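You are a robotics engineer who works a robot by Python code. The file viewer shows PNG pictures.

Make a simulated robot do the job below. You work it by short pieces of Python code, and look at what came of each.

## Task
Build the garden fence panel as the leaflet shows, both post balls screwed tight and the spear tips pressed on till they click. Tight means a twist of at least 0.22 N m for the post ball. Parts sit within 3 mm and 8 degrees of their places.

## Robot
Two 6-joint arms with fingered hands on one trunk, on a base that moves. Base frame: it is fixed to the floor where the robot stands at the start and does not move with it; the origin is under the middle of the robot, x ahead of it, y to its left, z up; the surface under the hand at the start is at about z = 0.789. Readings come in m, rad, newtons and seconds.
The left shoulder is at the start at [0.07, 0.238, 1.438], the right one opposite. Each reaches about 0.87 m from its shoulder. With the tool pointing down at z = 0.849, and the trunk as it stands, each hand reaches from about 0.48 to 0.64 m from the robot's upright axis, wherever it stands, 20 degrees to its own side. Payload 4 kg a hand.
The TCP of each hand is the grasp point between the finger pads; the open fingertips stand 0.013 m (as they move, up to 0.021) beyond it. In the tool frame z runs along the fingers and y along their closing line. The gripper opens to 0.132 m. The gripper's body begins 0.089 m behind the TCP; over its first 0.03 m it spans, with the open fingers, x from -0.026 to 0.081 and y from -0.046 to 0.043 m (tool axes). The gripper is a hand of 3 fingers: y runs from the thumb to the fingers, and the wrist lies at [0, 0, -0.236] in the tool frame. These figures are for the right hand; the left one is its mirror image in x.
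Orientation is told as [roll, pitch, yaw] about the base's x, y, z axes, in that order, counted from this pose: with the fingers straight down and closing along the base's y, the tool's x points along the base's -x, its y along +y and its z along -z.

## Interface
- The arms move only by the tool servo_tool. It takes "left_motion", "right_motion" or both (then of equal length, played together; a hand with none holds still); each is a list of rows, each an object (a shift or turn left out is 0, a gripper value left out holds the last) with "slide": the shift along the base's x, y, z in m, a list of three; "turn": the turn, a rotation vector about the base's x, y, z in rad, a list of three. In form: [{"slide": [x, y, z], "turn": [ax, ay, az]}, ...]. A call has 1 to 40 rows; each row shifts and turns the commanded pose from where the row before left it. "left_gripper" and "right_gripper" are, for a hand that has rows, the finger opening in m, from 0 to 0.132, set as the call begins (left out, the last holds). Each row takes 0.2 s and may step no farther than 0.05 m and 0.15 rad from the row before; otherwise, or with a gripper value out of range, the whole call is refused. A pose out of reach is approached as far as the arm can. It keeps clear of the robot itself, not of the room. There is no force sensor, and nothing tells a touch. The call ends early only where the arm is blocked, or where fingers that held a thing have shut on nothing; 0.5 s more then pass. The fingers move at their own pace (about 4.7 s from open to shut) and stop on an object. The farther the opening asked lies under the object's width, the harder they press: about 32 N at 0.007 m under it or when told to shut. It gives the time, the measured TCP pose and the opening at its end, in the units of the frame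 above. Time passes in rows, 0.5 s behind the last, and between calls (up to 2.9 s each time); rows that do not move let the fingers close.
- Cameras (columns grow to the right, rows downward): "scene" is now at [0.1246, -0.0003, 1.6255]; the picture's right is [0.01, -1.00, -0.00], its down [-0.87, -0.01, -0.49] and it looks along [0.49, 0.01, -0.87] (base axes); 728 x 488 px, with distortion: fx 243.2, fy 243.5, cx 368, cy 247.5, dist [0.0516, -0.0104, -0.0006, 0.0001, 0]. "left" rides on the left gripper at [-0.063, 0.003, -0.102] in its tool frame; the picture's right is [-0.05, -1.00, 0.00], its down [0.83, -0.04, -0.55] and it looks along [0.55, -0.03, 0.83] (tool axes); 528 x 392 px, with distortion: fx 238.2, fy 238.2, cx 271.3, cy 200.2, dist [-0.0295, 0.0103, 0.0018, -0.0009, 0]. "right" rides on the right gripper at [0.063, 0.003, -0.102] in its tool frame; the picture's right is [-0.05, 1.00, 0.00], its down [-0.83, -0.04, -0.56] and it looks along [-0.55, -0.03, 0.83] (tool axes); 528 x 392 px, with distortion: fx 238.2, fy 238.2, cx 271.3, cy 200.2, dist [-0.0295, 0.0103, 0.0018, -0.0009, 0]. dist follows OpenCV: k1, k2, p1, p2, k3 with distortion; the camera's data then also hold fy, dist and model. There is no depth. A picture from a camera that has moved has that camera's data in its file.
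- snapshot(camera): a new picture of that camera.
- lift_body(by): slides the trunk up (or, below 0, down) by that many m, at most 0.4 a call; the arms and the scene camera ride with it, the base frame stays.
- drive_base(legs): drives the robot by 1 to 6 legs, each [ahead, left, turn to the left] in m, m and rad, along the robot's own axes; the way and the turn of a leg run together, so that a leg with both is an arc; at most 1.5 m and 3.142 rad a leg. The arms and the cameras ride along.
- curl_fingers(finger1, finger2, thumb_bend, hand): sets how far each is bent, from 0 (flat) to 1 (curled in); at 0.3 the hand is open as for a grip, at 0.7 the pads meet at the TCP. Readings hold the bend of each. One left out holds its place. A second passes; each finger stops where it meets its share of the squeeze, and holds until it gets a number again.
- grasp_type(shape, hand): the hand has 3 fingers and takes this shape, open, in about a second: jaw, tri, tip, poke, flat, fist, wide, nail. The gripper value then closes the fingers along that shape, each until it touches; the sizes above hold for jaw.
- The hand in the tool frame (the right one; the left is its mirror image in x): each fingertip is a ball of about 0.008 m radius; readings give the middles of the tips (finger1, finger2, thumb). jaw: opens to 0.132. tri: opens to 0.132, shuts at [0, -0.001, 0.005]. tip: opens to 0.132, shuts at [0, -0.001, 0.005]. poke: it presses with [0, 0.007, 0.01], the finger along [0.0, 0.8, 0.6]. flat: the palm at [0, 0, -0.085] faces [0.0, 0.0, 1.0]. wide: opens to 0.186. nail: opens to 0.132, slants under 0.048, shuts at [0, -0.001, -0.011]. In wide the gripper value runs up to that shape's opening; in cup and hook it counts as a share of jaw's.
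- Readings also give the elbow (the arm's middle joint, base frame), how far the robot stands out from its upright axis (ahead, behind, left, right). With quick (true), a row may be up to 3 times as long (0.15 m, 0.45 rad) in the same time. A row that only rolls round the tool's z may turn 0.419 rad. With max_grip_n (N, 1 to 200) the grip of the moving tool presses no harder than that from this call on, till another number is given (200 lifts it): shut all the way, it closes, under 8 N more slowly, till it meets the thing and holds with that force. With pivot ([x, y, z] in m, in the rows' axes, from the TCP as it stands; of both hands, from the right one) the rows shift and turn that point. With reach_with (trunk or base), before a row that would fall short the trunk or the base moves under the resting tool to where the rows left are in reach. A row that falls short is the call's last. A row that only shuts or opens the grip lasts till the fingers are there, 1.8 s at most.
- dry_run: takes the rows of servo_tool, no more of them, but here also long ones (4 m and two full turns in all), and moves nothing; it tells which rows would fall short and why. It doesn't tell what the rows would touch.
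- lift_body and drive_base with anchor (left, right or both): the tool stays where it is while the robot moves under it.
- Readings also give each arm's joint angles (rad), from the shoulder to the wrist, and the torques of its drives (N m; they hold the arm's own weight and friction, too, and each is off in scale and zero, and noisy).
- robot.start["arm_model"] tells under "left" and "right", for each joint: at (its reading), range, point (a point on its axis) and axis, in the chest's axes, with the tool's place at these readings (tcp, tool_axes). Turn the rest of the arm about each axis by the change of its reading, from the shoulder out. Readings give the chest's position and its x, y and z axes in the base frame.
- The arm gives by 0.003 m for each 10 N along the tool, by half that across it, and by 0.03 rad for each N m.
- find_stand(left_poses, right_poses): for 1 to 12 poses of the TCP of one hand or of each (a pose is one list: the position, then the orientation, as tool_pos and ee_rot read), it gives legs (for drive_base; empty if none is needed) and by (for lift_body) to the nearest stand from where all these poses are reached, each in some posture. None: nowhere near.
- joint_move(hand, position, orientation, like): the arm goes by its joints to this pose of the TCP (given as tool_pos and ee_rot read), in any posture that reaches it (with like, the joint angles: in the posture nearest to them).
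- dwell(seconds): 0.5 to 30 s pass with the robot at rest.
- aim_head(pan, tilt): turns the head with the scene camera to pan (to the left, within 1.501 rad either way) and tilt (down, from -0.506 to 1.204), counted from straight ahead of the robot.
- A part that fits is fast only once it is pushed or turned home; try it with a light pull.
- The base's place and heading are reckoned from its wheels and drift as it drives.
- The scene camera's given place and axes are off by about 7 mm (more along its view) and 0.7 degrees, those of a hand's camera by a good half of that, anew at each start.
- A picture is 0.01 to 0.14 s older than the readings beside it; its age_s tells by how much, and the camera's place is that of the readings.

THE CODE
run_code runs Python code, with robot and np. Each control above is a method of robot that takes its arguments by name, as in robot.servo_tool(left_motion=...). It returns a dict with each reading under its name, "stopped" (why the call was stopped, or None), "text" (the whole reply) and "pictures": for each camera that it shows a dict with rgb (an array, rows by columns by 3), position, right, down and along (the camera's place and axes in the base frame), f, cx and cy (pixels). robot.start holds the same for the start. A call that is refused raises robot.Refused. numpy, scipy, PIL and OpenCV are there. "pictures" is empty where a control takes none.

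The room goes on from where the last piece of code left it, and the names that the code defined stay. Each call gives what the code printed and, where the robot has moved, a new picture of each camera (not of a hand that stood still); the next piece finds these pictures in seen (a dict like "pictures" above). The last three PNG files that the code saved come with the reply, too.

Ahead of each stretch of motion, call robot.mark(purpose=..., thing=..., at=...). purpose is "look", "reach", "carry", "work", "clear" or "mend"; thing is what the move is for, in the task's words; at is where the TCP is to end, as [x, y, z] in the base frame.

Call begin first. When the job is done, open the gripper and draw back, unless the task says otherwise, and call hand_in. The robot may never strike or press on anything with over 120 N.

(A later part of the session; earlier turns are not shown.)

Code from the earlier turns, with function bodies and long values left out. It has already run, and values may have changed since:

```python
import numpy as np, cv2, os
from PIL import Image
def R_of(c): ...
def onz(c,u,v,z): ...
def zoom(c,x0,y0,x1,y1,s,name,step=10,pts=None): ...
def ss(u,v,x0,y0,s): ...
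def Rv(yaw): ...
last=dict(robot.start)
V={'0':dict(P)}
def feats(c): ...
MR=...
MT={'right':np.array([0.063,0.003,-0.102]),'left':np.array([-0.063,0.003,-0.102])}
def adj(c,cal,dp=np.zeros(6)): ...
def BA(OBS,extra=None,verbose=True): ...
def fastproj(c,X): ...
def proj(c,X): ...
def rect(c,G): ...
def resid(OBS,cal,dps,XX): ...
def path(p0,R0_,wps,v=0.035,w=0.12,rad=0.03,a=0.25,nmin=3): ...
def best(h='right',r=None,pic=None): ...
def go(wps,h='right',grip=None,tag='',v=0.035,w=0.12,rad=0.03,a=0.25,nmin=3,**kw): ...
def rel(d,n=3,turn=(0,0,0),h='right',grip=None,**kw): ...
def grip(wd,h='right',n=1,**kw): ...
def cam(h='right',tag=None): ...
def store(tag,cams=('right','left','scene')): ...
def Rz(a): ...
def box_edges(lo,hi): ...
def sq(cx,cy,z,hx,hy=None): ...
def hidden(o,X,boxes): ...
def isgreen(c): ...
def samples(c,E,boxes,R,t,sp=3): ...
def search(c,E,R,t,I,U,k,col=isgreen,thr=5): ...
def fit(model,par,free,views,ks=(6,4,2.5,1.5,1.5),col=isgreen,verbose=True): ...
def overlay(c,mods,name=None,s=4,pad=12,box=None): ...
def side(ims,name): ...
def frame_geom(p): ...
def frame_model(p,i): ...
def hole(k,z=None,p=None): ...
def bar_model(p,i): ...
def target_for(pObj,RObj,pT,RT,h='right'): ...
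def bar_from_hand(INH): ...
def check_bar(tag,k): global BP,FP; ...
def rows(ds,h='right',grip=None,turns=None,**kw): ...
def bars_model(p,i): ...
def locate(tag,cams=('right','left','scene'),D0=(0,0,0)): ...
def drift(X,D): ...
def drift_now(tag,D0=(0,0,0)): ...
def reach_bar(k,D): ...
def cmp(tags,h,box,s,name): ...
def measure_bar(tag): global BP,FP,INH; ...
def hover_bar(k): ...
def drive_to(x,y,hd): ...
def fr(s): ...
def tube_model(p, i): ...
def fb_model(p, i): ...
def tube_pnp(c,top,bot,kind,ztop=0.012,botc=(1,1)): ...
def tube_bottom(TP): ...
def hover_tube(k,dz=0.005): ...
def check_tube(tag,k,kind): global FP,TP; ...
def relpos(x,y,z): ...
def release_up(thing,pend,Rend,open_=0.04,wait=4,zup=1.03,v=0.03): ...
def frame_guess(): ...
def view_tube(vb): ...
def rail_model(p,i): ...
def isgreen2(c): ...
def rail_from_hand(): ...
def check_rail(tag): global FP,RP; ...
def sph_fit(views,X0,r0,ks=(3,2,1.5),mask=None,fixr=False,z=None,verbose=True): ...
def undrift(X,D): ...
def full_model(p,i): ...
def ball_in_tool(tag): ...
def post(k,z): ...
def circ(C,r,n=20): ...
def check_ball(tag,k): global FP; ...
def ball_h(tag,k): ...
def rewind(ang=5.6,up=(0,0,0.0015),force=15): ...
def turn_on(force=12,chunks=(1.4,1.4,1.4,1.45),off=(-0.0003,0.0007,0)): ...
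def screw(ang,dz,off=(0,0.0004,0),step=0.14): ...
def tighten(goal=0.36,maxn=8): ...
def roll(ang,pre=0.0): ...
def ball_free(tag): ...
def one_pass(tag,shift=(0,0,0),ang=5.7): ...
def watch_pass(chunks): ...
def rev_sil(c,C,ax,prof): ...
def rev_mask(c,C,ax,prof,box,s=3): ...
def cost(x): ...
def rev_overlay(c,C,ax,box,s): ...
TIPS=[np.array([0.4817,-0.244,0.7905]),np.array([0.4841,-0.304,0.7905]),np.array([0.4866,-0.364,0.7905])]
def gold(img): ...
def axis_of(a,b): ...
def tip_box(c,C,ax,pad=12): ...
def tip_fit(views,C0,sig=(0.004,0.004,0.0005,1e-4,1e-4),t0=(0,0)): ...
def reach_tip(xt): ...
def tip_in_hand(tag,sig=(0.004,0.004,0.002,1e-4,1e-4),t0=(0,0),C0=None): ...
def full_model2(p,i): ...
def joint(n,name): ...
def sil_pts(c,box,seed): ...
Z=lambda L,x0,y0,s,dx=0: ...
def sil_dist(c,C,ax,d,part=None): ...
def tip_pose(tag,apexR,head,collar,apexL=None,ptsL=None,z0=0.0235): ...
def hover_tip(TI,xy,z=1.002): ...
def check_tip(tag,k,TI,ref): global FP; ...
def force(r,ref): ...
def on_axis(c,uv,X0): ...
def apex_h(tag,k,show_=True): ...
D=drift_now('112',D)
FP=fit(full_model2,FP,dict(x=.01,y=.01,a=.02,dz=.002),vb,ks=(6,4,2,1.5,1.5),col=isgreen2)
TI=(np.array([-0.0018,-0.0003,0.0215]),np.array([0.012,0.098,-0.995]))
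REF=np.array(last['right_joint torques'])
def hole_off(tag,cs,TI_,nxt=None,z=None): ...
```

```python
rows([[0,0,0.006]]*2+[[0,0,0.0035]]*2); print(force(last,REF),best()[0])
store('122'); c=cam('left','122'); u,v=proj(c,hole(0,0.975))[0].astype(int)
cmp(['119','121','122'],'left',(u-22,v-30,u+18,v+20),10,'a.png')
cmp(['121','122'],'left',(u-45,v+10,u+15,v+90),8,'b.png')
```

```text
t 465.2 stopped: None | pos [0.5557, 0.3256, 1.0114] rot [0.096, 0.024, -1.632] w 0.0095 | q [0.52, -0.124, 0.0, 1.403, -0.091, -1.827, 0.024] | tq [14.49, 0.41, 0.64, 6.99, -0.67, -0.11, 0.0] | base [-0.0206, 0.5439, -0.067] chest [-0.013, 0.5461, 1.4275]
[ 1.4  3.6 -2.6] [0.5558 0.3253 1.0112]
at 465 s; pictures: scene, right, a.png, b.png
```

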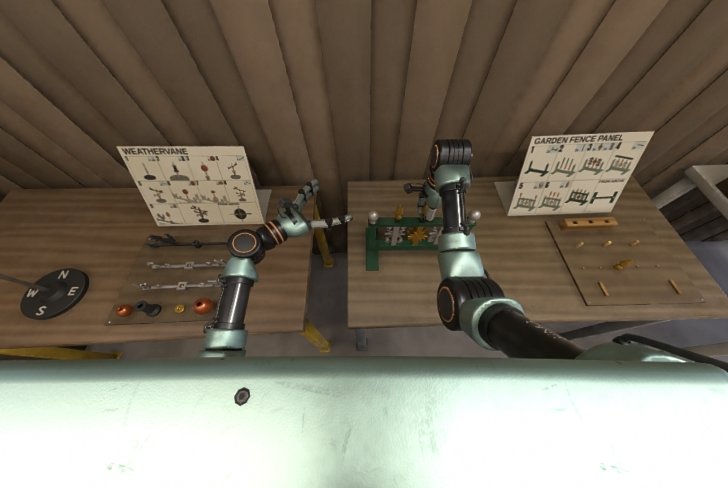

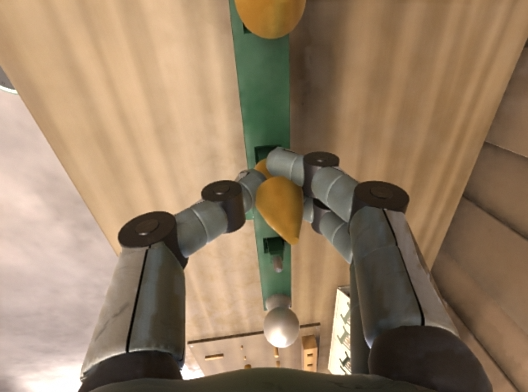

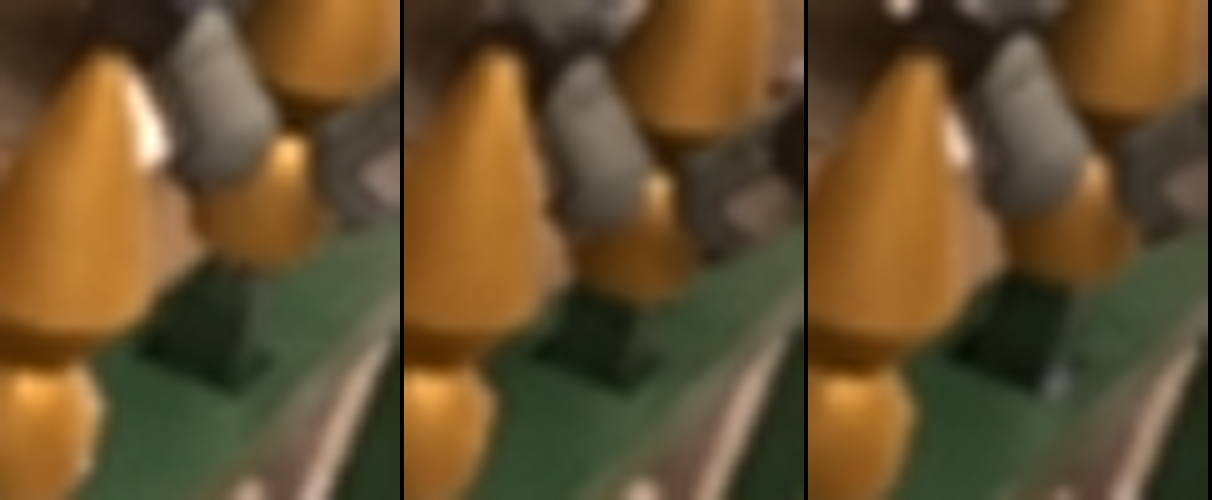

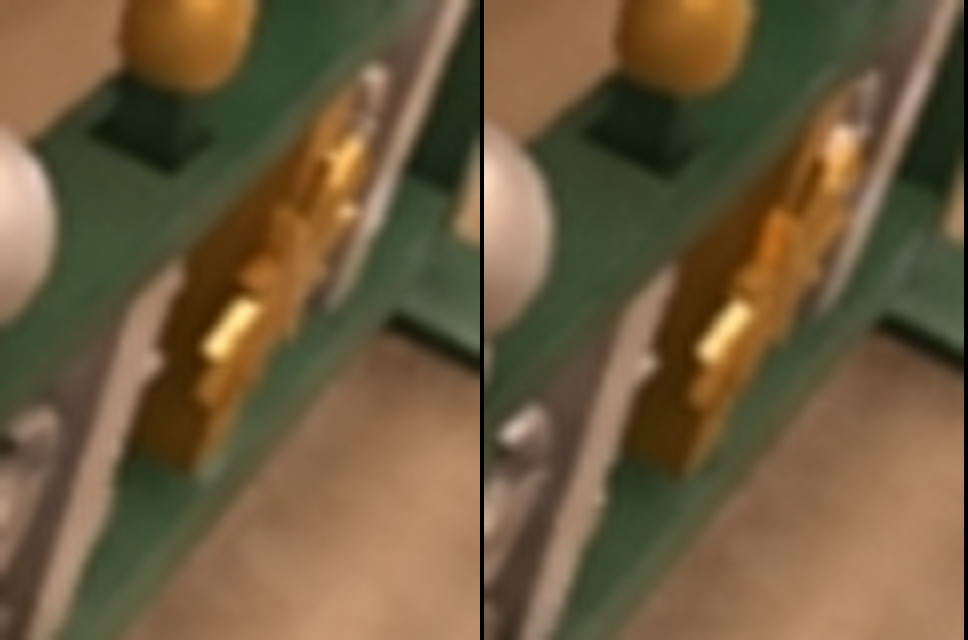

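```python
rows([[0,0,-0.004]]*2); print(force(last,REF),best()[0])
store('123'); Image.fromarray(apex_h('121',0)).save('t1.png'); Image.fromarray(apex_h('123',0)).save('t2.png'); joint(2,'a.png')
```

```text
t 465.7 stopped: None | pos [0.5555, 0.3247, 1.0078] rot [0.098, 0.024, -1.632] w 0.0095 | q [0.518, -0.122, 0.0, 1.393, -0.087, -1.812, 0.024] | tq [10.86, 1.49, 0.68, 4.94, -0.78, 0.22, 0.04] | base [-0.0206, 0.5439, -0.067] chest [-0.0142, 0.5466, 1.4276]
[-0.8  4.1  5.4] [0.5561 0.3251 1.0072]
at 466 s; pictures: scene, right, a.png
```

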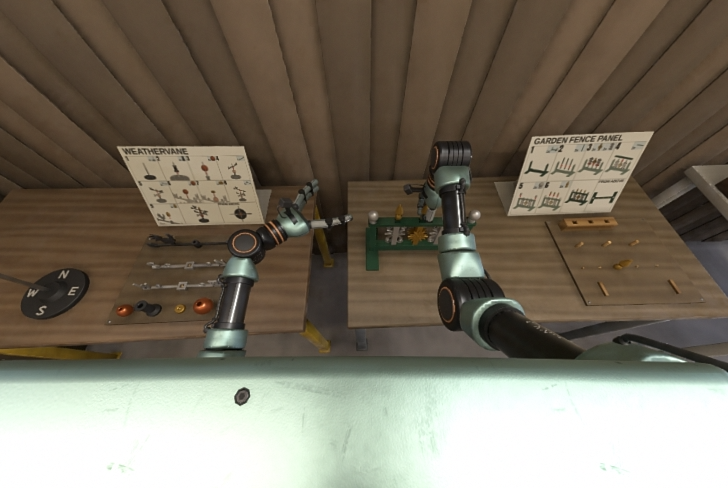

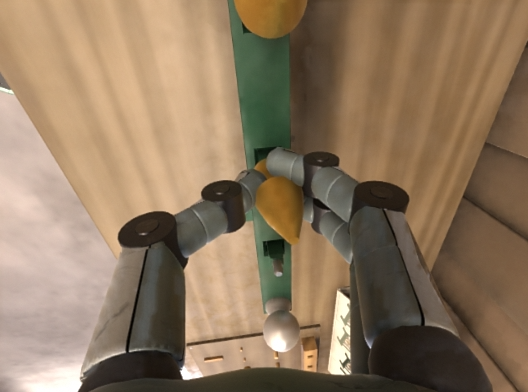

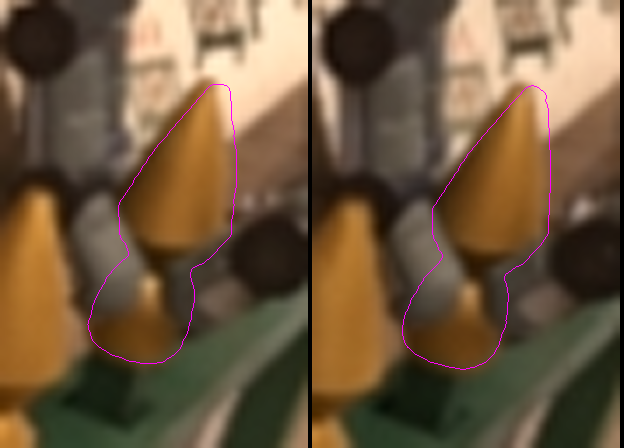

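```python
release_up('second spear tip',relpos(0.587,-0.29,1.045),Rv(-1.63),open_=0.046,wait=5,zup=1.048)
store('124'); Image.fromarray(apex_h('124',0)).save('t1.png'); Image.fromarray(apex_h('124',1)).save('t2.png'); joint(2,'a.png')
```

```text
t 470.0 stopped: None | pos [0.546, 0.2136, 1.0433] rot [0.0, -0.002, -1.633] w 0.0455 | q [0.621, 0.131, 0.0, 1.349, 0.113, -1.969, -0.037] | tq [14.37, 1.47, 0.71, 6.1, 0.03, 0.02, 0.01] | base [-0.0206, 0.5439, -0.067] chest [-0.0141, 0.5453, 1.4273]
at 470 s; pictures: scene, right, a.png
```

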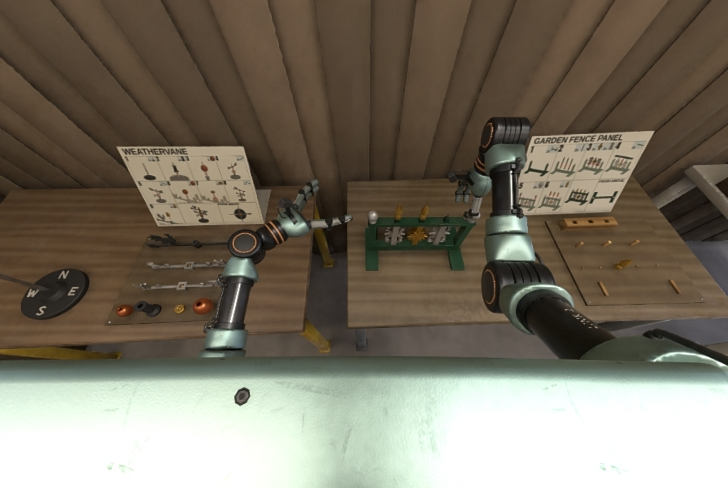

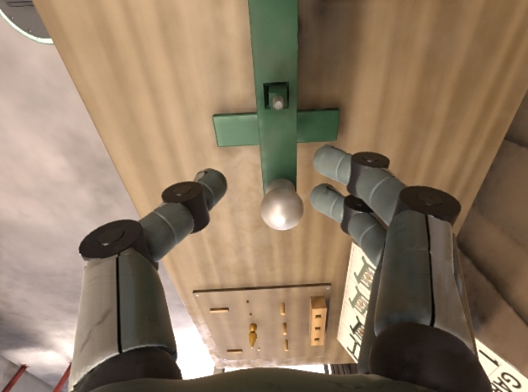

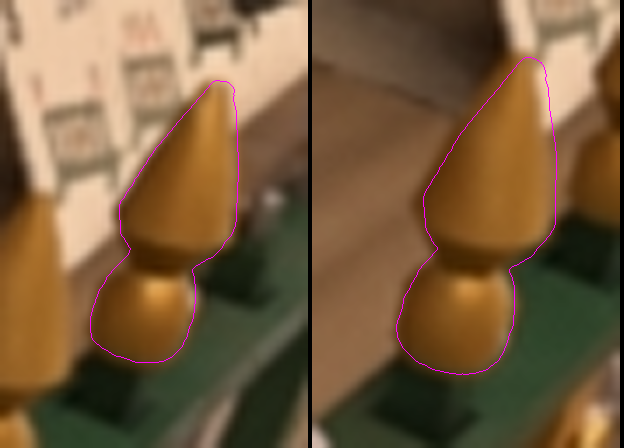

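```python
t=drift(TIPS[2],D)
robot.mark(purpose='reach',thing='third spear tip',at=[float(t[0]),float(t[1]),0.8145])
drive_to(-0.043,-0.08,-0.06)
store('125'); D=drift_now('125',D); print(D)
xt=tip_fit([cam('right','125')],drift(TIPS[2],D)); print(drift(TIPS[2],D))
c=cam('right','125'); u,v=proj(c,xt[:3])[0].astype(int)
Image.fromarray(rev_overlay(c,xt[:3],np.array([0,0,1.]),(u-50,v-50,u+50,v+60),5)).save('a.png')
```

```text
t 473.6 stopped: None | pos [0.5263, -0.3959, 1.0441] rot [-0.001, -0.005, -1.629] w 0.0455 | q [0.62, 0.131, 0.0, 1.351, 0.113, -1.969, -0.037] | tq [14.05, 2.7, 0.55, 6.48, 0.01, 0.01, -0.02] | base [-0.0398, -0.07, -0.064] chest [-0.0357, -0.0686, 1.4278]
drift [-0.0521 -0.051  -0.0631] [56] 0.12427498041166984
drift [-0.0492 -0.0523 -0.0657] [54] 0.059651113006538026
[-0.0507 -0.0519 -0.0649]
tip [ 0.4326 -0.4073  0.7904  0.      0.    ] 5.5
[ 0.432  -0.4084  0.7905]
at 474 s; pictures: scene, right, left, a.png
```

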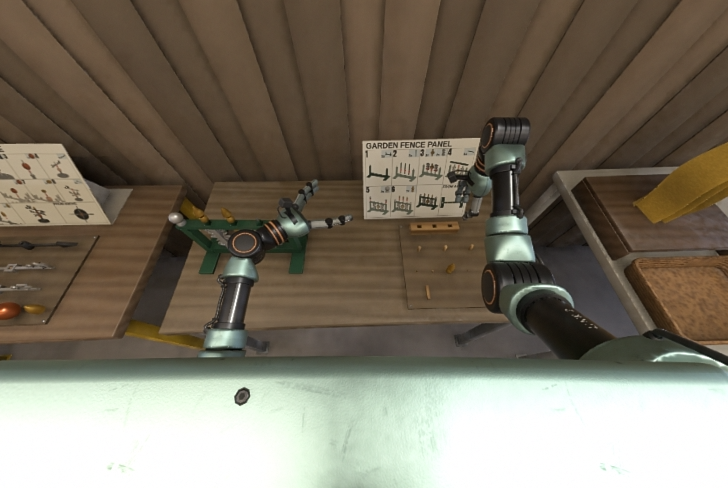

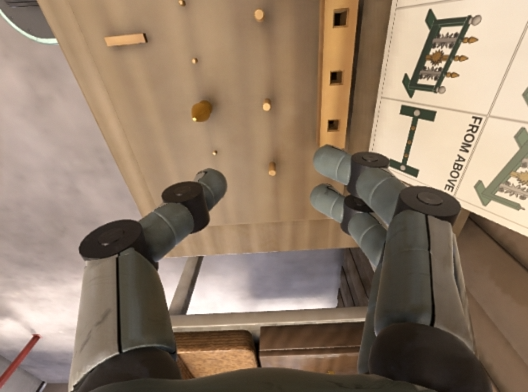

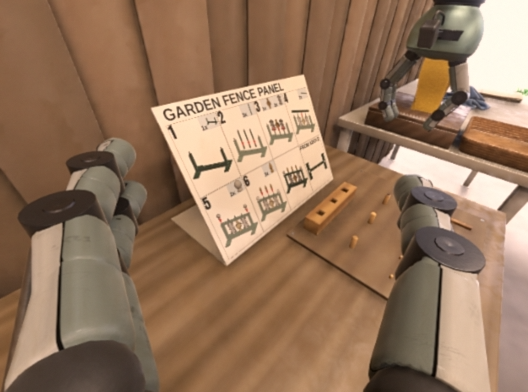

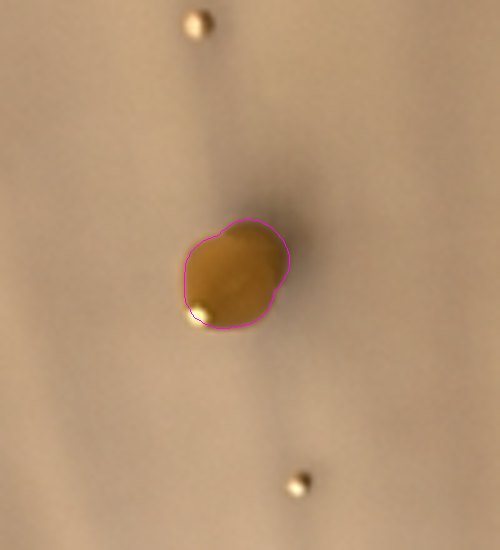

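```python
robot.mark(purpose='reach',thing='third spear tip',at=[float(xt[0]),float(xt[1]),0.8145])
xt[0]-=0.0008
reach_tip(xt); store('126')
x,im=tip_in_hand('126',sig=(0.004,0.004,0.0002,1e-4,1e-4),C0=np.array([-0.001,0.0015,0.0232])); Image.fromarray(im).save('a.png')
cmp(['113','126'],'right',(205,130,340,265),4,'b.png')
```

```text
t 476.7 stopped: None | pos [0.4305, -0.4078, 0.8145] rot [-0.002, 0.004, -1.636] w 0.0455 | q [0.258, 0.152, 0.0, 1.157, 0.152, -1.419, -0.059] | tq [9.37, 2.31, 0.72, 6.51, 0.01, 0.04, 0.04] | base [-0.0399, -0.0702, -0.064] chest [-0.0361, -0.071, 1.4271]
tip [ 0.4308 -0.406   0.7903 -0.      0.    ] 32.7
in tool [0.0029 0.0009 0.0234] [ 0.0038 -0.0003 -1.    ]
at 477 s; pictures: scene, right, a.png, b.png
```

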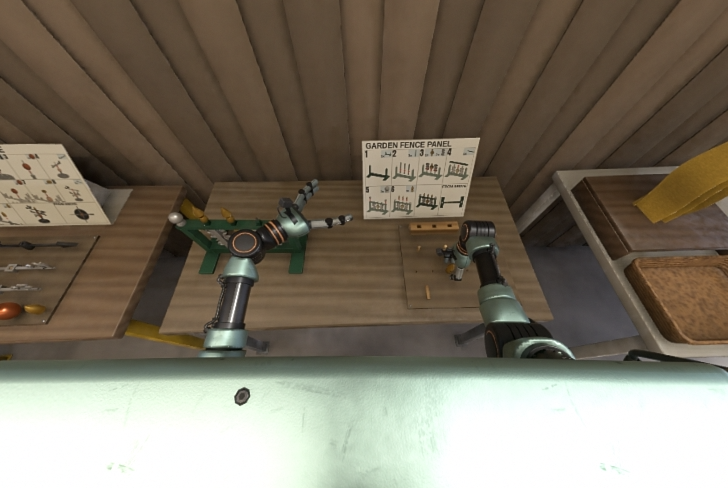

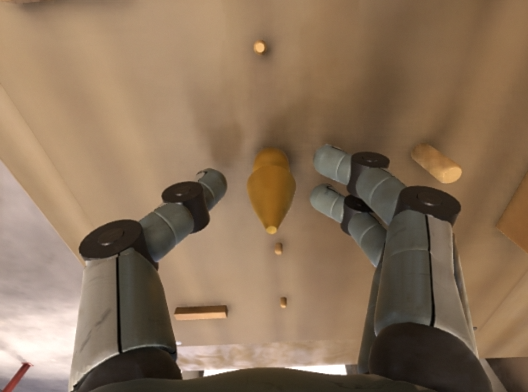

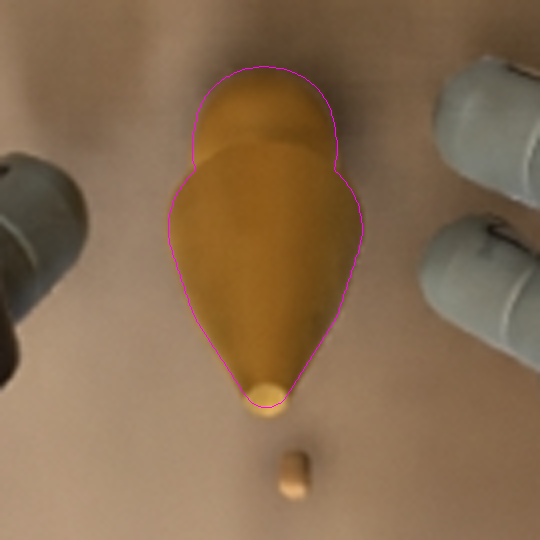

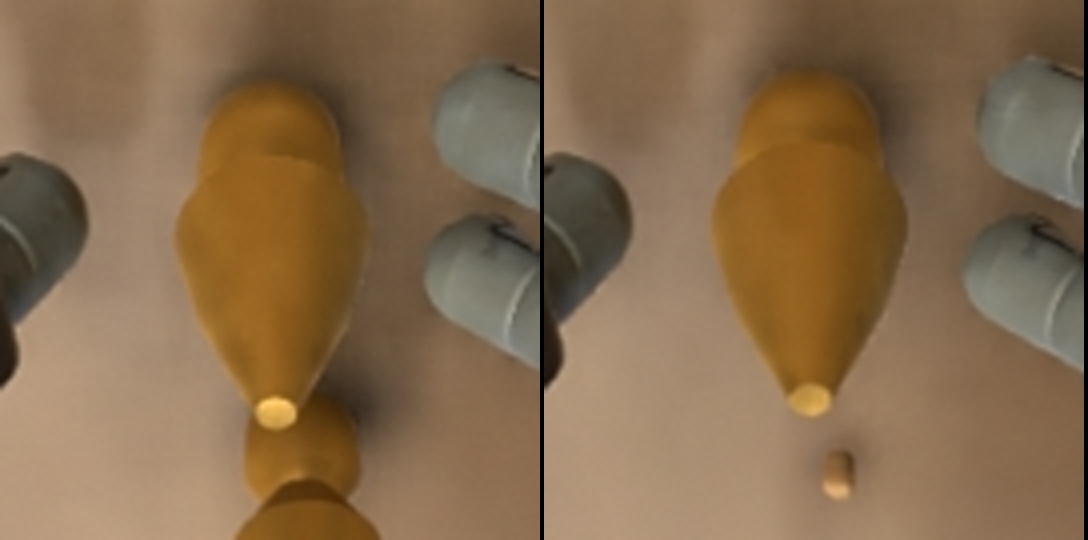

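```python
rows([[0,0.0027,0.001]]+[[0,0,0]]*6,grip=0.0,max_grip_n=10)
store('127'); print(last['right_fingertips']); cmp(['103','114','127'],'right',(205,130,340,265),3,'b.png')
```

```text
t 478.5 stopped: None | pos [0.4287, -0.4065, 0.816] rot [-0.002, 0.004, -1.636] w 0.0081 | q [0.257, 0.148, 0.0, 1.162, 0.148, -1.424, -0.058] | tq [9.99, 2.8, 0.73, 6.23, 0.1, 0.04, 0.01] | base [-0.0399, -0.0702, -0.064] chest [-0.0362, -0.071, 1.427]
[[0.0119, 0.0114, 0.0049], [-0.012, 0.0114, 0.0051], [0.0001, -0.0135, 0.0042]]
at 478 s; pictures: scene, right, b.png
```

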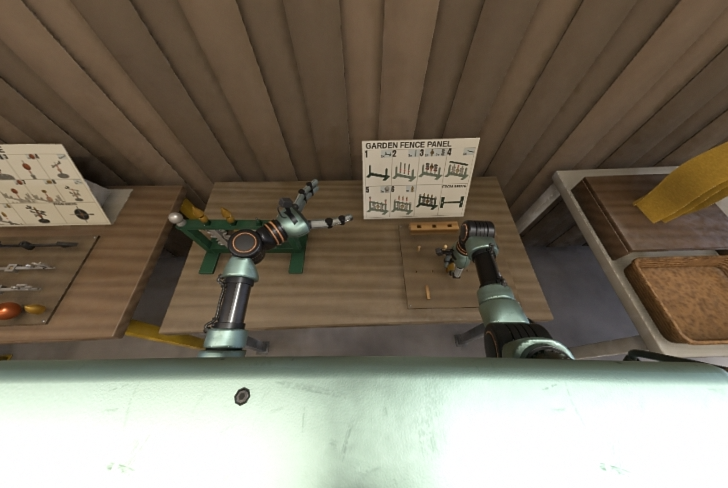

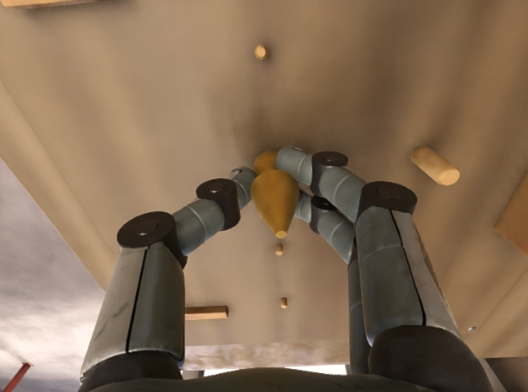

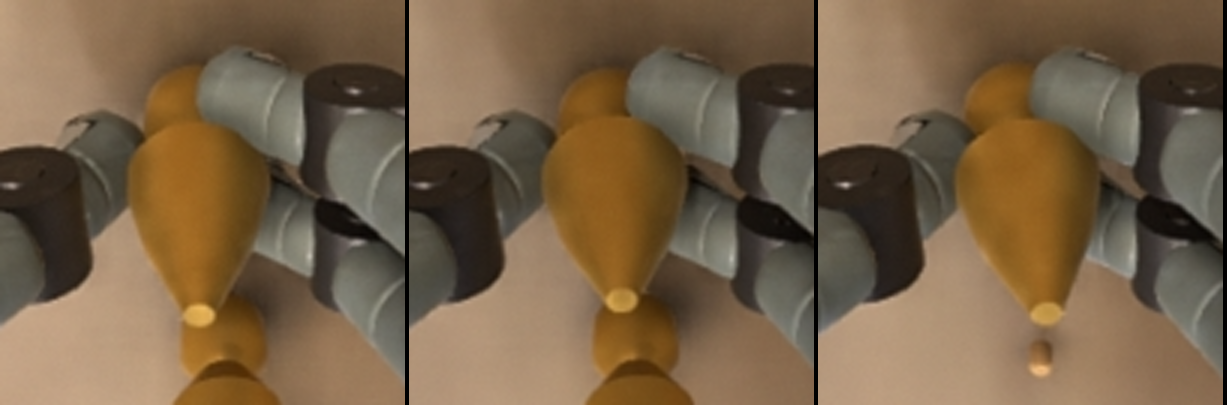

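```python
frame_guess(); st=hole(-1,0.9965); print(st)
robot.mark(purpose='carry',thing='third spear tip',at=[float(st[0]),float(st[1]),1.0145])
p,R=best()
go([(p+[0,0,0.065],R),(relpos(0.595,-0.22,1.054),R)],v=0.03,rad=0.02,a=0.3)
store('128'); print(last['right_fingertips']); cmp(['105','116','128'],'right',(205,130,340,265),3,'b.png')
```

```text
[0.551  0.2351 0.9965]
t 481.6 stopped: None | pos [0.5382, -0.3271, 1.0538] rot [-0.002, 0.004, -1.636] w 0.0077 | q [0.656, -0.037, 0.0, 1.33, -0.028, -1.986, 0.014] | tq [15.2, -0.44, 0.73, 5.91, 0.15, 0.13, 0.01] | base [-0.0399, -0.0702, -0.064] chest [-0.035, -0.0705, 1.427]
[[0.0119, 0.0114, 0.0049], [-0.012, 0.0114, 0.0051], [-0.0005, -0.0106, 0.0027]]
at 482 s; pictures: scene, right, b.png
```

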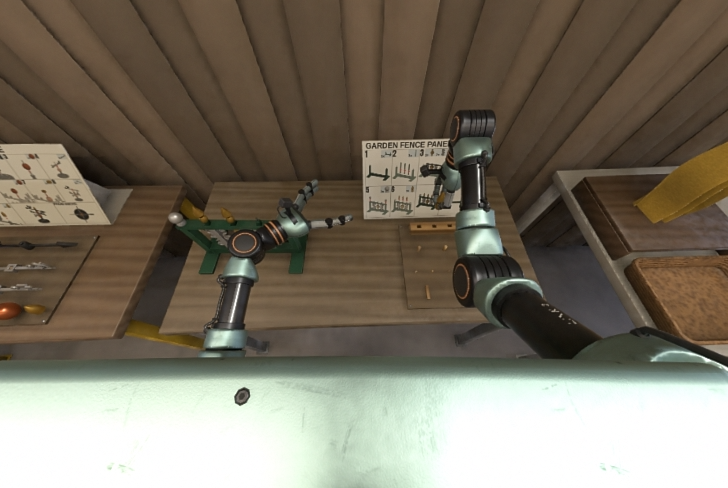

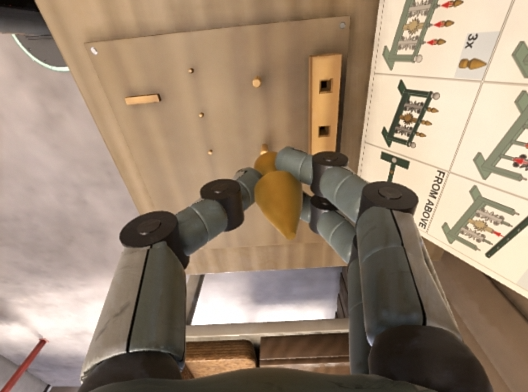

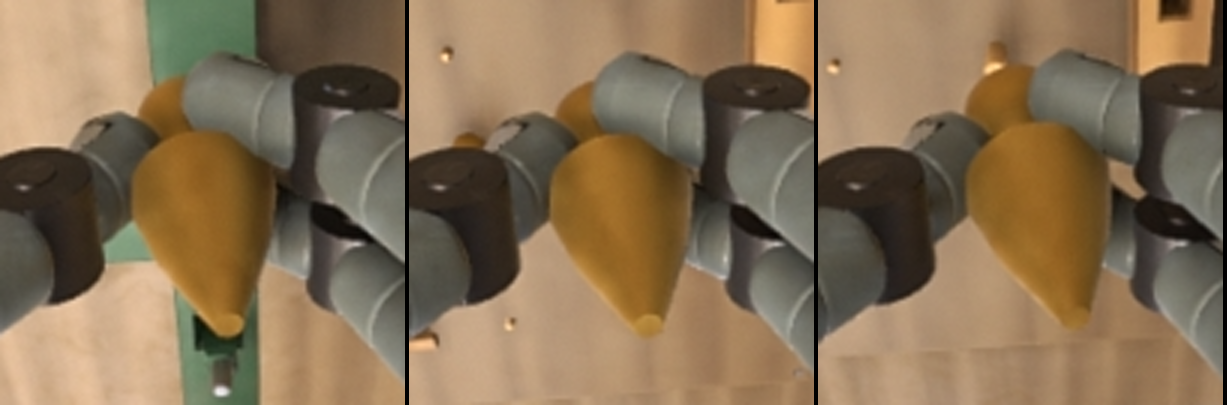

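```python
drive_to(-0.028,0.235+0.22,-0.06)
store('129'); vb=[cam(c,'129') for c in ('right','left','scene')]
frame_guess(); FP=fit(full_model2,FP,dict(x=.01,y=.01,a=.02,dz=.002),vb,ks=(6,4,2,1.5,1.5),col=isgreen2)
print(hole(-1,0.9965))
zoom(vb[0],235,135,315,255,8,'a.png')
p,R=best(); u,v=proj(vb[1],p)[0].astype(int)
zoom(vb[1],u-25,v-40,u+30,v+35,12,'b.png'); print(u-25,v-40)
uu=proj(vb[0],hole(-1,0.9965))[0]; u,v=uu.astype(int); zoom(vb[0],u-27,v-30,u+28,v+25,10,'c.png',pts=[uu]); print(u-27,v-30)
```

```text
t 485.1 stopped: None | pos [0.55, 0.2135, 1.0555] rot [-0.002, 0.004, -1.625] w 0.0077 | q [0.658, -0.037, 0.0, 1.33, -0.026, -1.986, 0.014] | tq [14.23, -0.63, 0.62, 6.53, 0.02, 0.0, 0.0] | base [-0.0307, 0.4647, -0.05] chest [-0.0275, 0.4659, 1.4271]
{'x': 0.5567, 'y': 0.3158, 'a': -0.0531, 'dz': 0.0015} n [47, 151, 177] med 0.25
[0.5525 0.2363 0.9965]
365 77
241 80
at 485 s; pictures: scene, right, left, a.png, b.png, c.png
```

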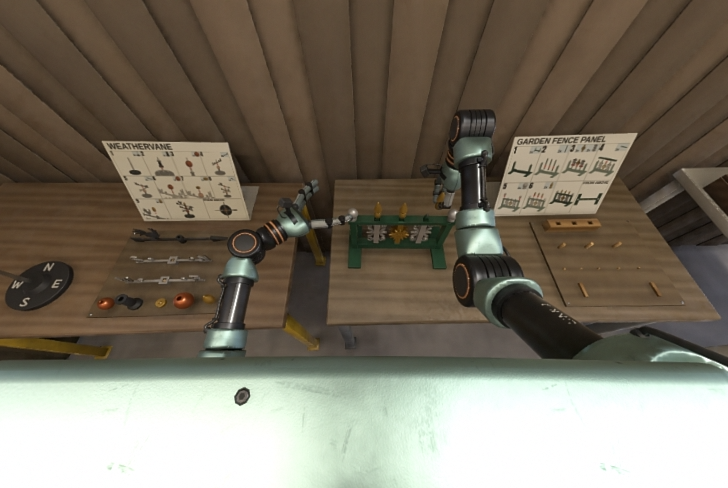

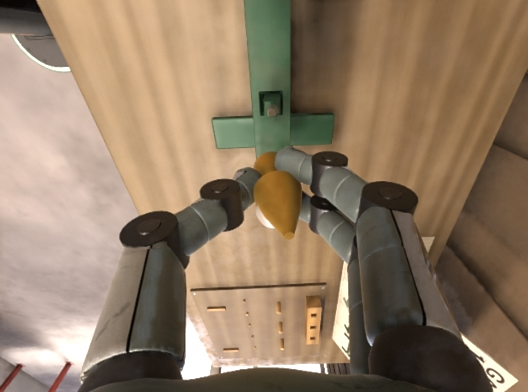

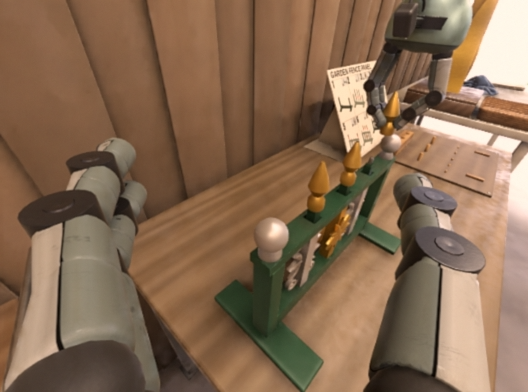

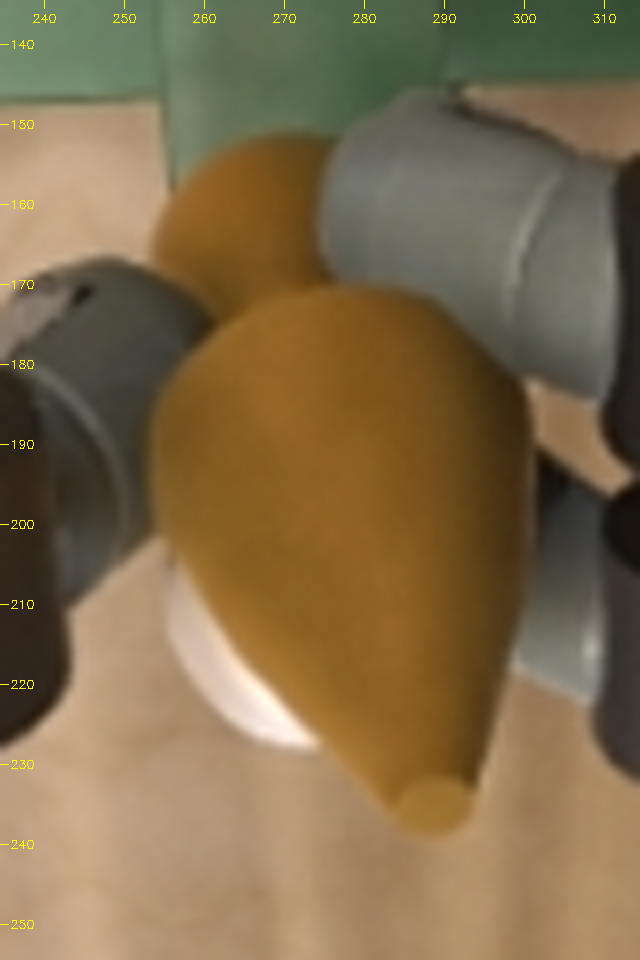

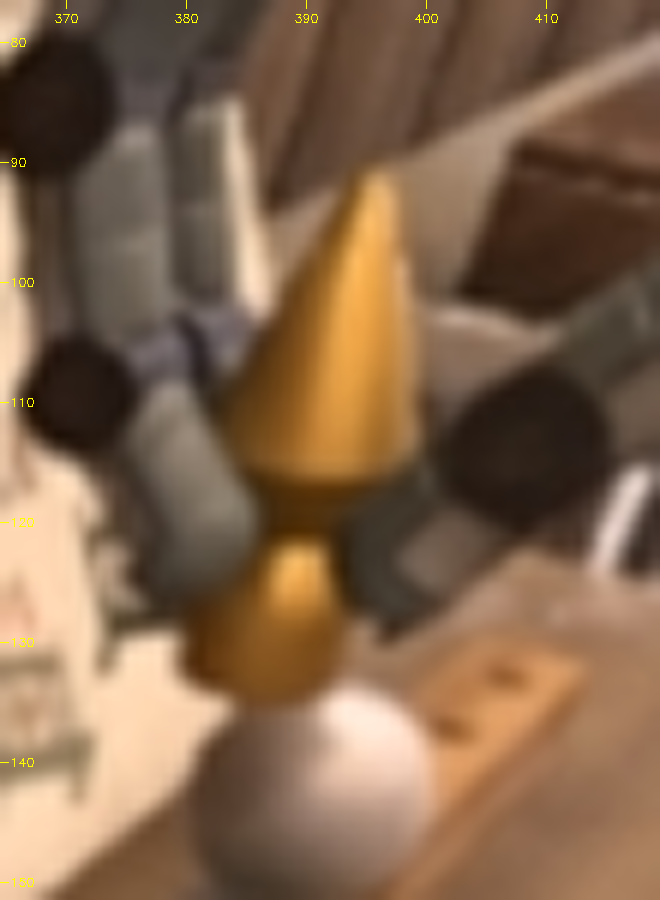

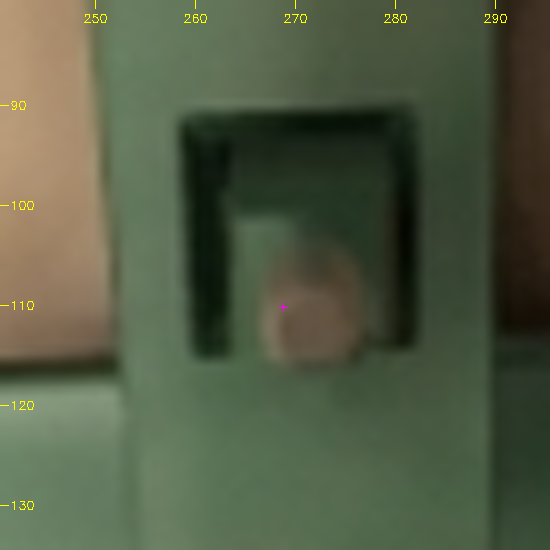

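```python
TI2=TI
TI=tip_pose('129',ss(435,806,235,135,8),Z([(149,460),(160,385),(255,305),(350,285),(532,430),(533,540),(503,680),(215,612),(290,705),(360,783)],235,135,8),Z([(153,248),(170,200),(215,157),(290,131),(325,135)],235,135,8),
   ss(376,170,365,77,12),Z([(300,275),(222,410),(418,400),(410,280),(177,655),(262,703),(345,650),(200,688)],365,77,12),z0=0.0235)
R2=R_of(V['129']['right'])@MR['right'].T; p2=V['129']['right']['position']-R2@MT['right']
Image.fromarray(rev_overlay(vb[0],p2+R2@TI[0],R2@TI[1],(225,135,320,255),5)).save('a.png')
hole_off('129',Z([(179,116),(417,105),(192,359)],241,80,10),TI)
print(onz(vb[0],*ss(310,326,241,80,10),0.9965),onz(vb[0],*ss(310,326,241,80,10),0.9985),p2,best()[0])
```

```text
tip in tool [0.0009 0.0005 0.0218] axis [-0.0115  0.1161 -0.9932] left offs [-0.0017  0.0004 -0.0006] 
 res [-0.6 -1.   0.4  2.4  0.5  0.1 -0.2  0.2 -0.4 -0.4 -0.8 -0.1 -0.4 -0.3 -0.5 -0.1 -0.3 -0.9 -0.7  0.2 -0.2 -0.2  0.5 -0.6 -0.2  0.   0.   0.2  0.7 -0.3  0.5]
129 0 w 0.0179 ctr [0.5537 0.2345 0.9664] ctr-C [ 0.0027  0.0216 -0.0653] ('l', np.float64(0.018), array([ 0.0026,  0.0216, -0.0653])) 
129 0.002 w 0.0177 ctr [0.5537 0.2349 0.9684] ctr-C [ 0.0028  0.022  -0.0633] ('l', np.float64(0.0178), array([ 0.0026,  0.022 , -0.0633])) 
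[0.5541 0.235  0.9965] [0.5541 0.2354 0.9985] [0.5504 0.212  1.0534] [0.5502 0.2127 1.0545]
at 485 s; pictures: a.png
```

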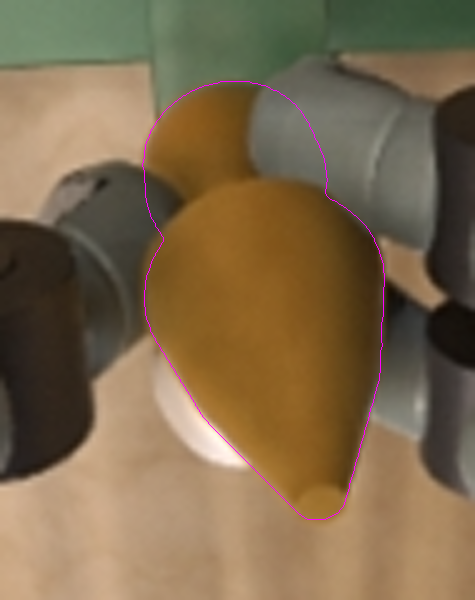

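```python
hover_tip(TI,[0.5538,0.2362],z=1.003); REF=np.array(last['right_joint torques'])
store('130'); check_tip('130',-1,TI,REF)
c8=cam('right','130'); zoom(c8,240,120,295,170,10,'b.png')
```

```text
t 486.6 stopped: None | pos [0.55, 0.2353, 1.0269] rot [0.118, -0.002, -1.625] w 0.0076 | q [0.536, -0.099, 0.0, 1.426, -0.098, -1.845, 0.016] | tq [12.98, -0.69, 0.74, 6.77, 0.1, 0.06, -0.01] | base [-0.0306, 0.4647, -0.05] chest [-0.0269, 0.4632, 1.429]
{'x': 0.556, 'y': 0.3162, 'a': -0.0563, 'dz': 0.0019} n [147, 172] med 0.23
{'x': 0.5582, 'y': 0.3151, 'a': -0.061, 'dz': 0.0038} n [41] med 0.22
base [0.5526 0.2344 1.0029] axis [-0.0008 -0.0099  1.    ] 
stud-base: right [ 0.0007  0.0013 -0.0025] kin [-0.0013  0.0016 -0.0076]
at 487 s; pictures: scene, right, a.png, b.png
```

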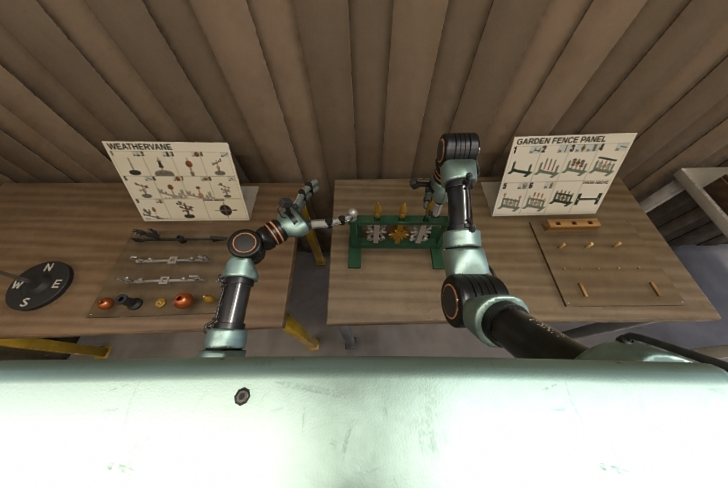

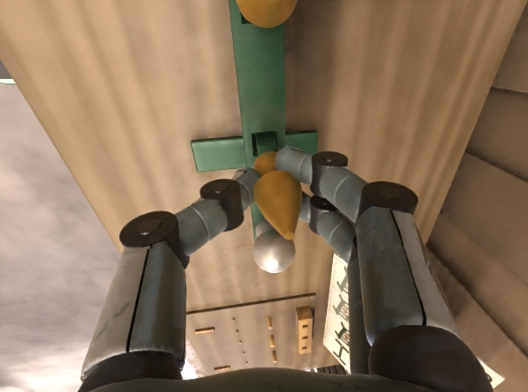

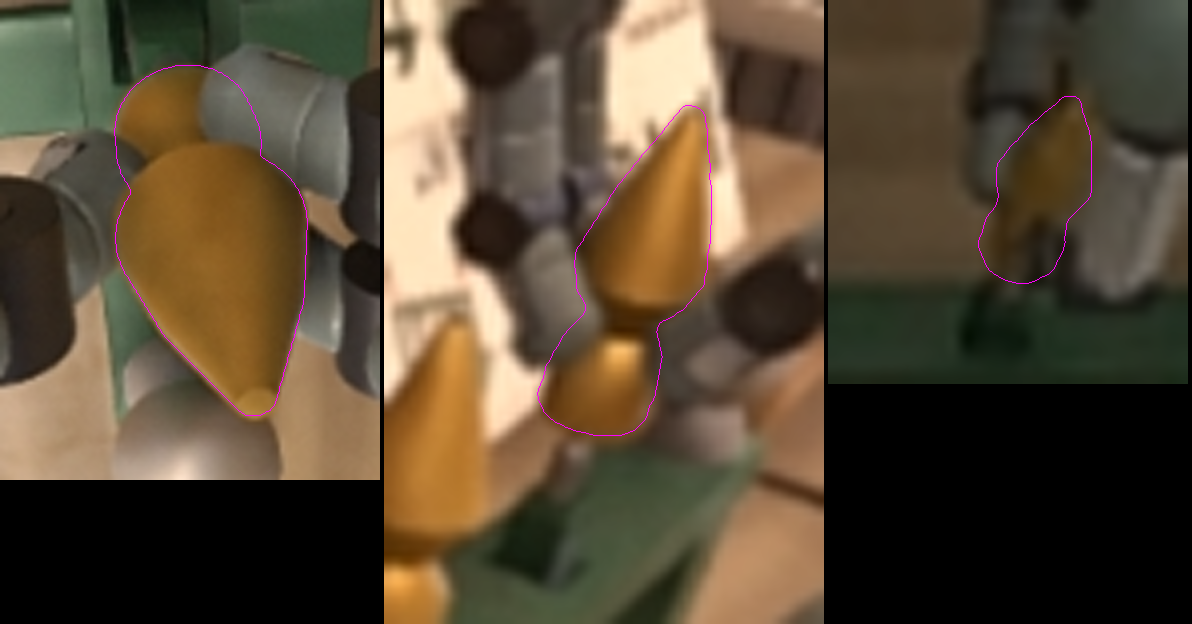

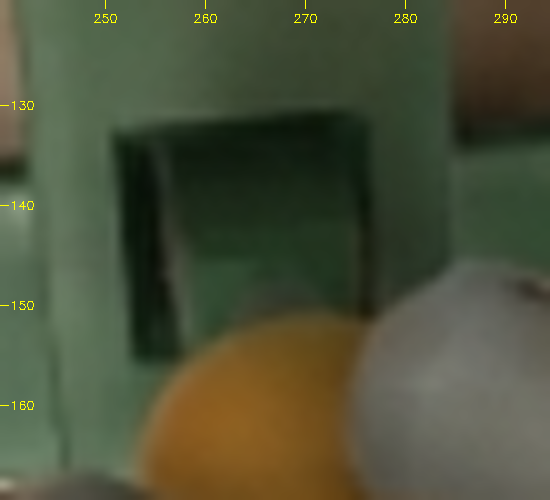

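```python
hole_off('130',Z([(112,132),(368,108),(132,362)],240,120,10),TI)
hole_off('119',Z([(876-768,120),(982-768,109)],225,115,4),TI2)
```

```text
130 0 w 0.018 ctr [0.5527 0.2342 0.9664] ctr-C [ 0.0002 -0.0002 -0.0365] ('l', np.float64(0.0173), array([ 0.    ,  0.0002, -0.0365])) 
130 0.002 w 0.0178 ctr [0.5526 0.2349 0.9684] ctr-C [ 0.      0.0006 -0.0345] ('l', np.float64(0.0171), array([-0.0001,  0.0009, -0.0345])) 
119 0 w 0.018 ctr [0.5591 0.3214 0.9664] ctr-C [ 0.0001 -0.0014 -0.0261]  
119 0.002 w 0.0177 ctr [0.5591 0.3222 0.9684] ctr-C [ 0.     -0.0006 -0.0241]
at 487 s; pictures: none, as the robot has not moved
```

```python
rows([[0.0003,0.0011,-0.001],[0,0,-0.003],[0,0,-0.003],[0,0,-0.003],[0,0,-0.003]]); print(force(last,REF),best()[0])
store('131'); check_tip('131',-1,TI,REF); cmp(['119','130','131'],'right',(225,115,320,265),4,'b.png')
```

```text
t 487.8 stopped: None | pos [0.5501, 0.2378, 1.015] rot [0.12, -0.003, -1.625] w 0.0077 | q [0.531, -0.103, 0.0, 1.396, -0.099, -1.81, 0.019] | tq [11.58, -1.79, 0.72, 5.33, 0.15, 0.27, 0.0] | base [-0.0307, 0.4647, -0.052] chest [-0.0286, 0.4642, 1.4276]
[-1.5 -0.6  4.4] [0.55   0.2376 1.0146]
{'x': 0.5561, 'y': 0.3163, 'a': -0.0556, 'dz': 0.002} n [154, 168] med 0.24
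{'x': 0.5573, 'y': 0.3165, 'a': -0.0606, 'dz': 0.0047} n [38] med 0.24
base [0.553  0.2381 0.9927] axis [-0.0018 -0.0081  1.    ] 
stud-base: right [-0.0005 -0.001   0.0085] kin [-0.0014 -0.0014  0.0034]
at 488 s; pictures: scene, right, a.png, b.png
```

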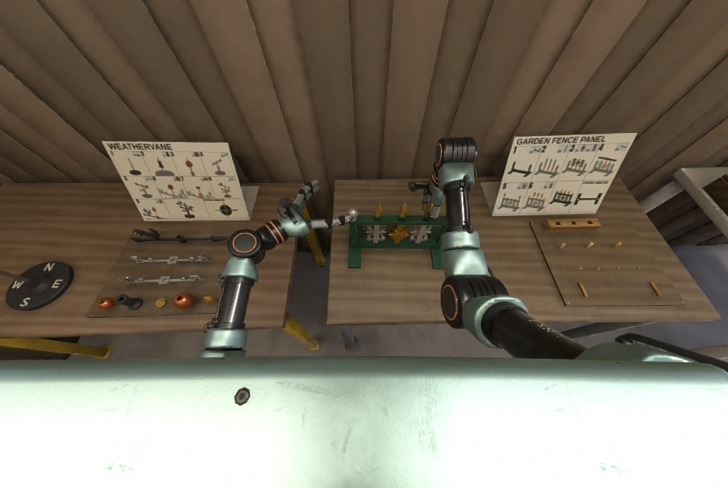

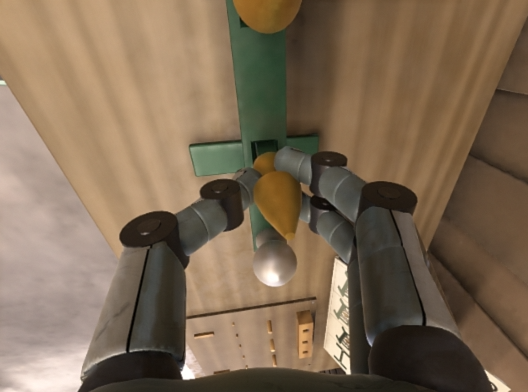

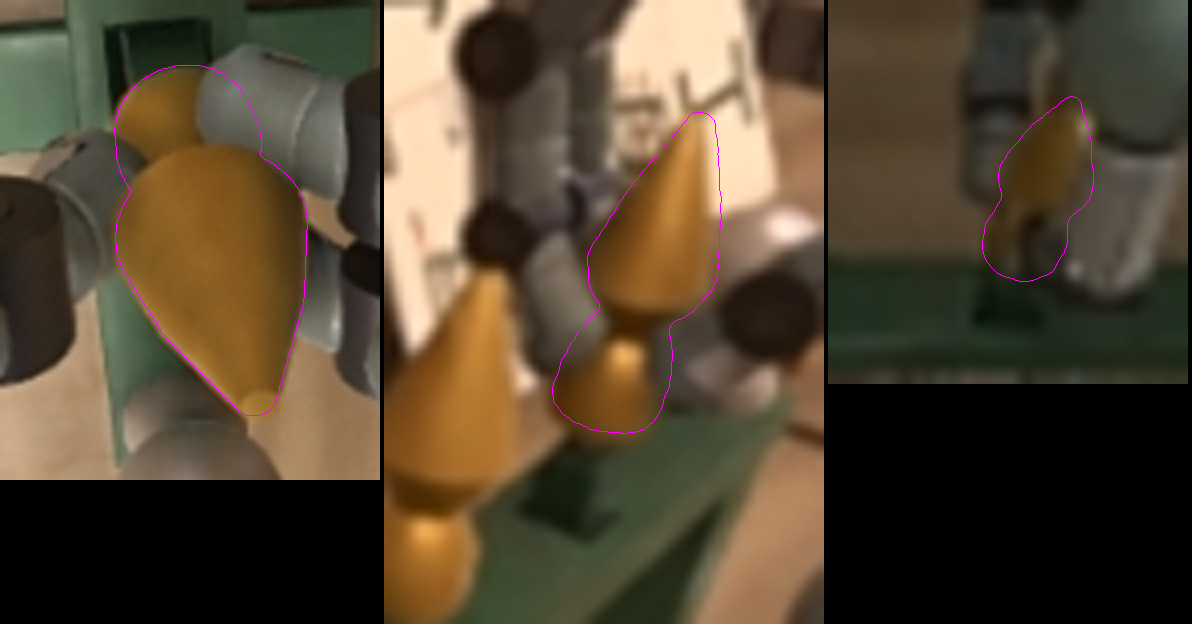

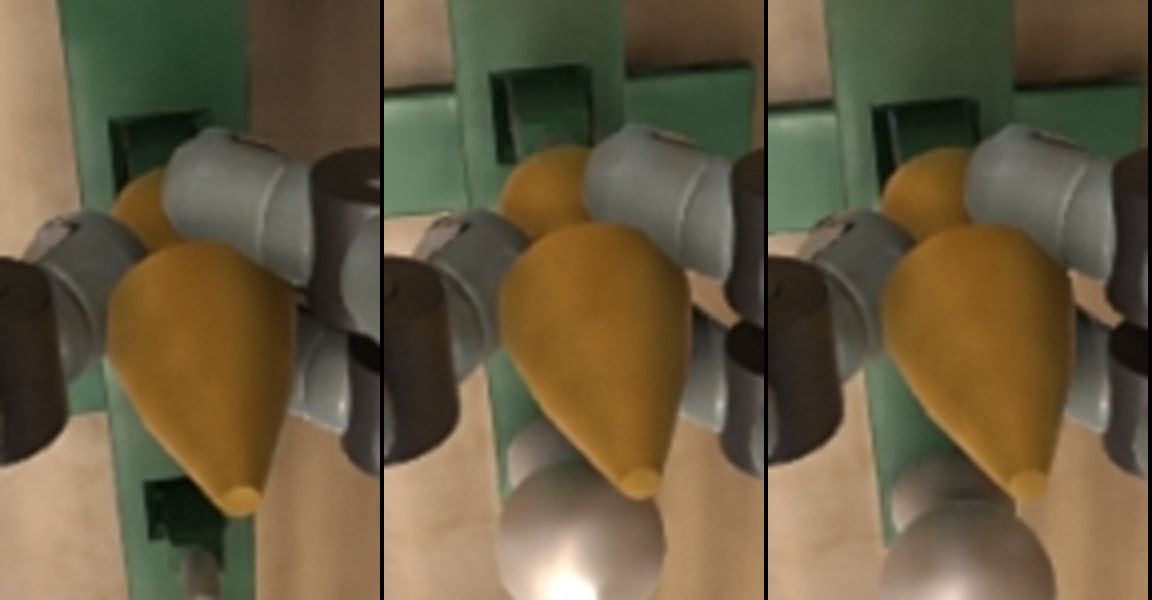

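```python
robot.mark(purpose='work',thing='third spear tip',at=[0.5495,0.2375,1.008])
rows([[-0.0004,-0.0004,-0.001],[-0.0004,-0.0004,-0.002]]+[[0,0,-0.002]]*7,grip=0.0,max_grip_n=26); print(force(last,REF),best()[0], last['right_fingertips'])
store('132'); Image.fromarray(apex_h('132',-1)).save('t1.png'); Image.fromarray(apex_h('132',0)).save('t2.png'); joint(2,'a.png'); cmp(['121','131','132'],'right',(225,115,320,265),4,'b.png')
```

```text
t 490.0 stopped: None | pos [0.5489, 0.2377, 1.0077] rot [0.132, -0.004, -1.626] w 0.0081 | q [0.522, -0.099, 0.0, 1.381, -0.096, -1.772, 0.021] | tq [2.77, -0.54, 0.64, -0.86, 0.23, 0.45, -0.03] | base [-0.0307, 0.4647, -0.052] chest [-0.0347, 0.4665, 1.4271]
[-5.  -0.4 24.2] [0.5496 0.2367 1.0075] [[0.0116, 0.0114, 0.0054], [-0.012, 0.0114, 0.0051], [-0.0004, -0.0083, 0.0021]]
at 490 s; pictures: scene, right, a.png, b.png
```

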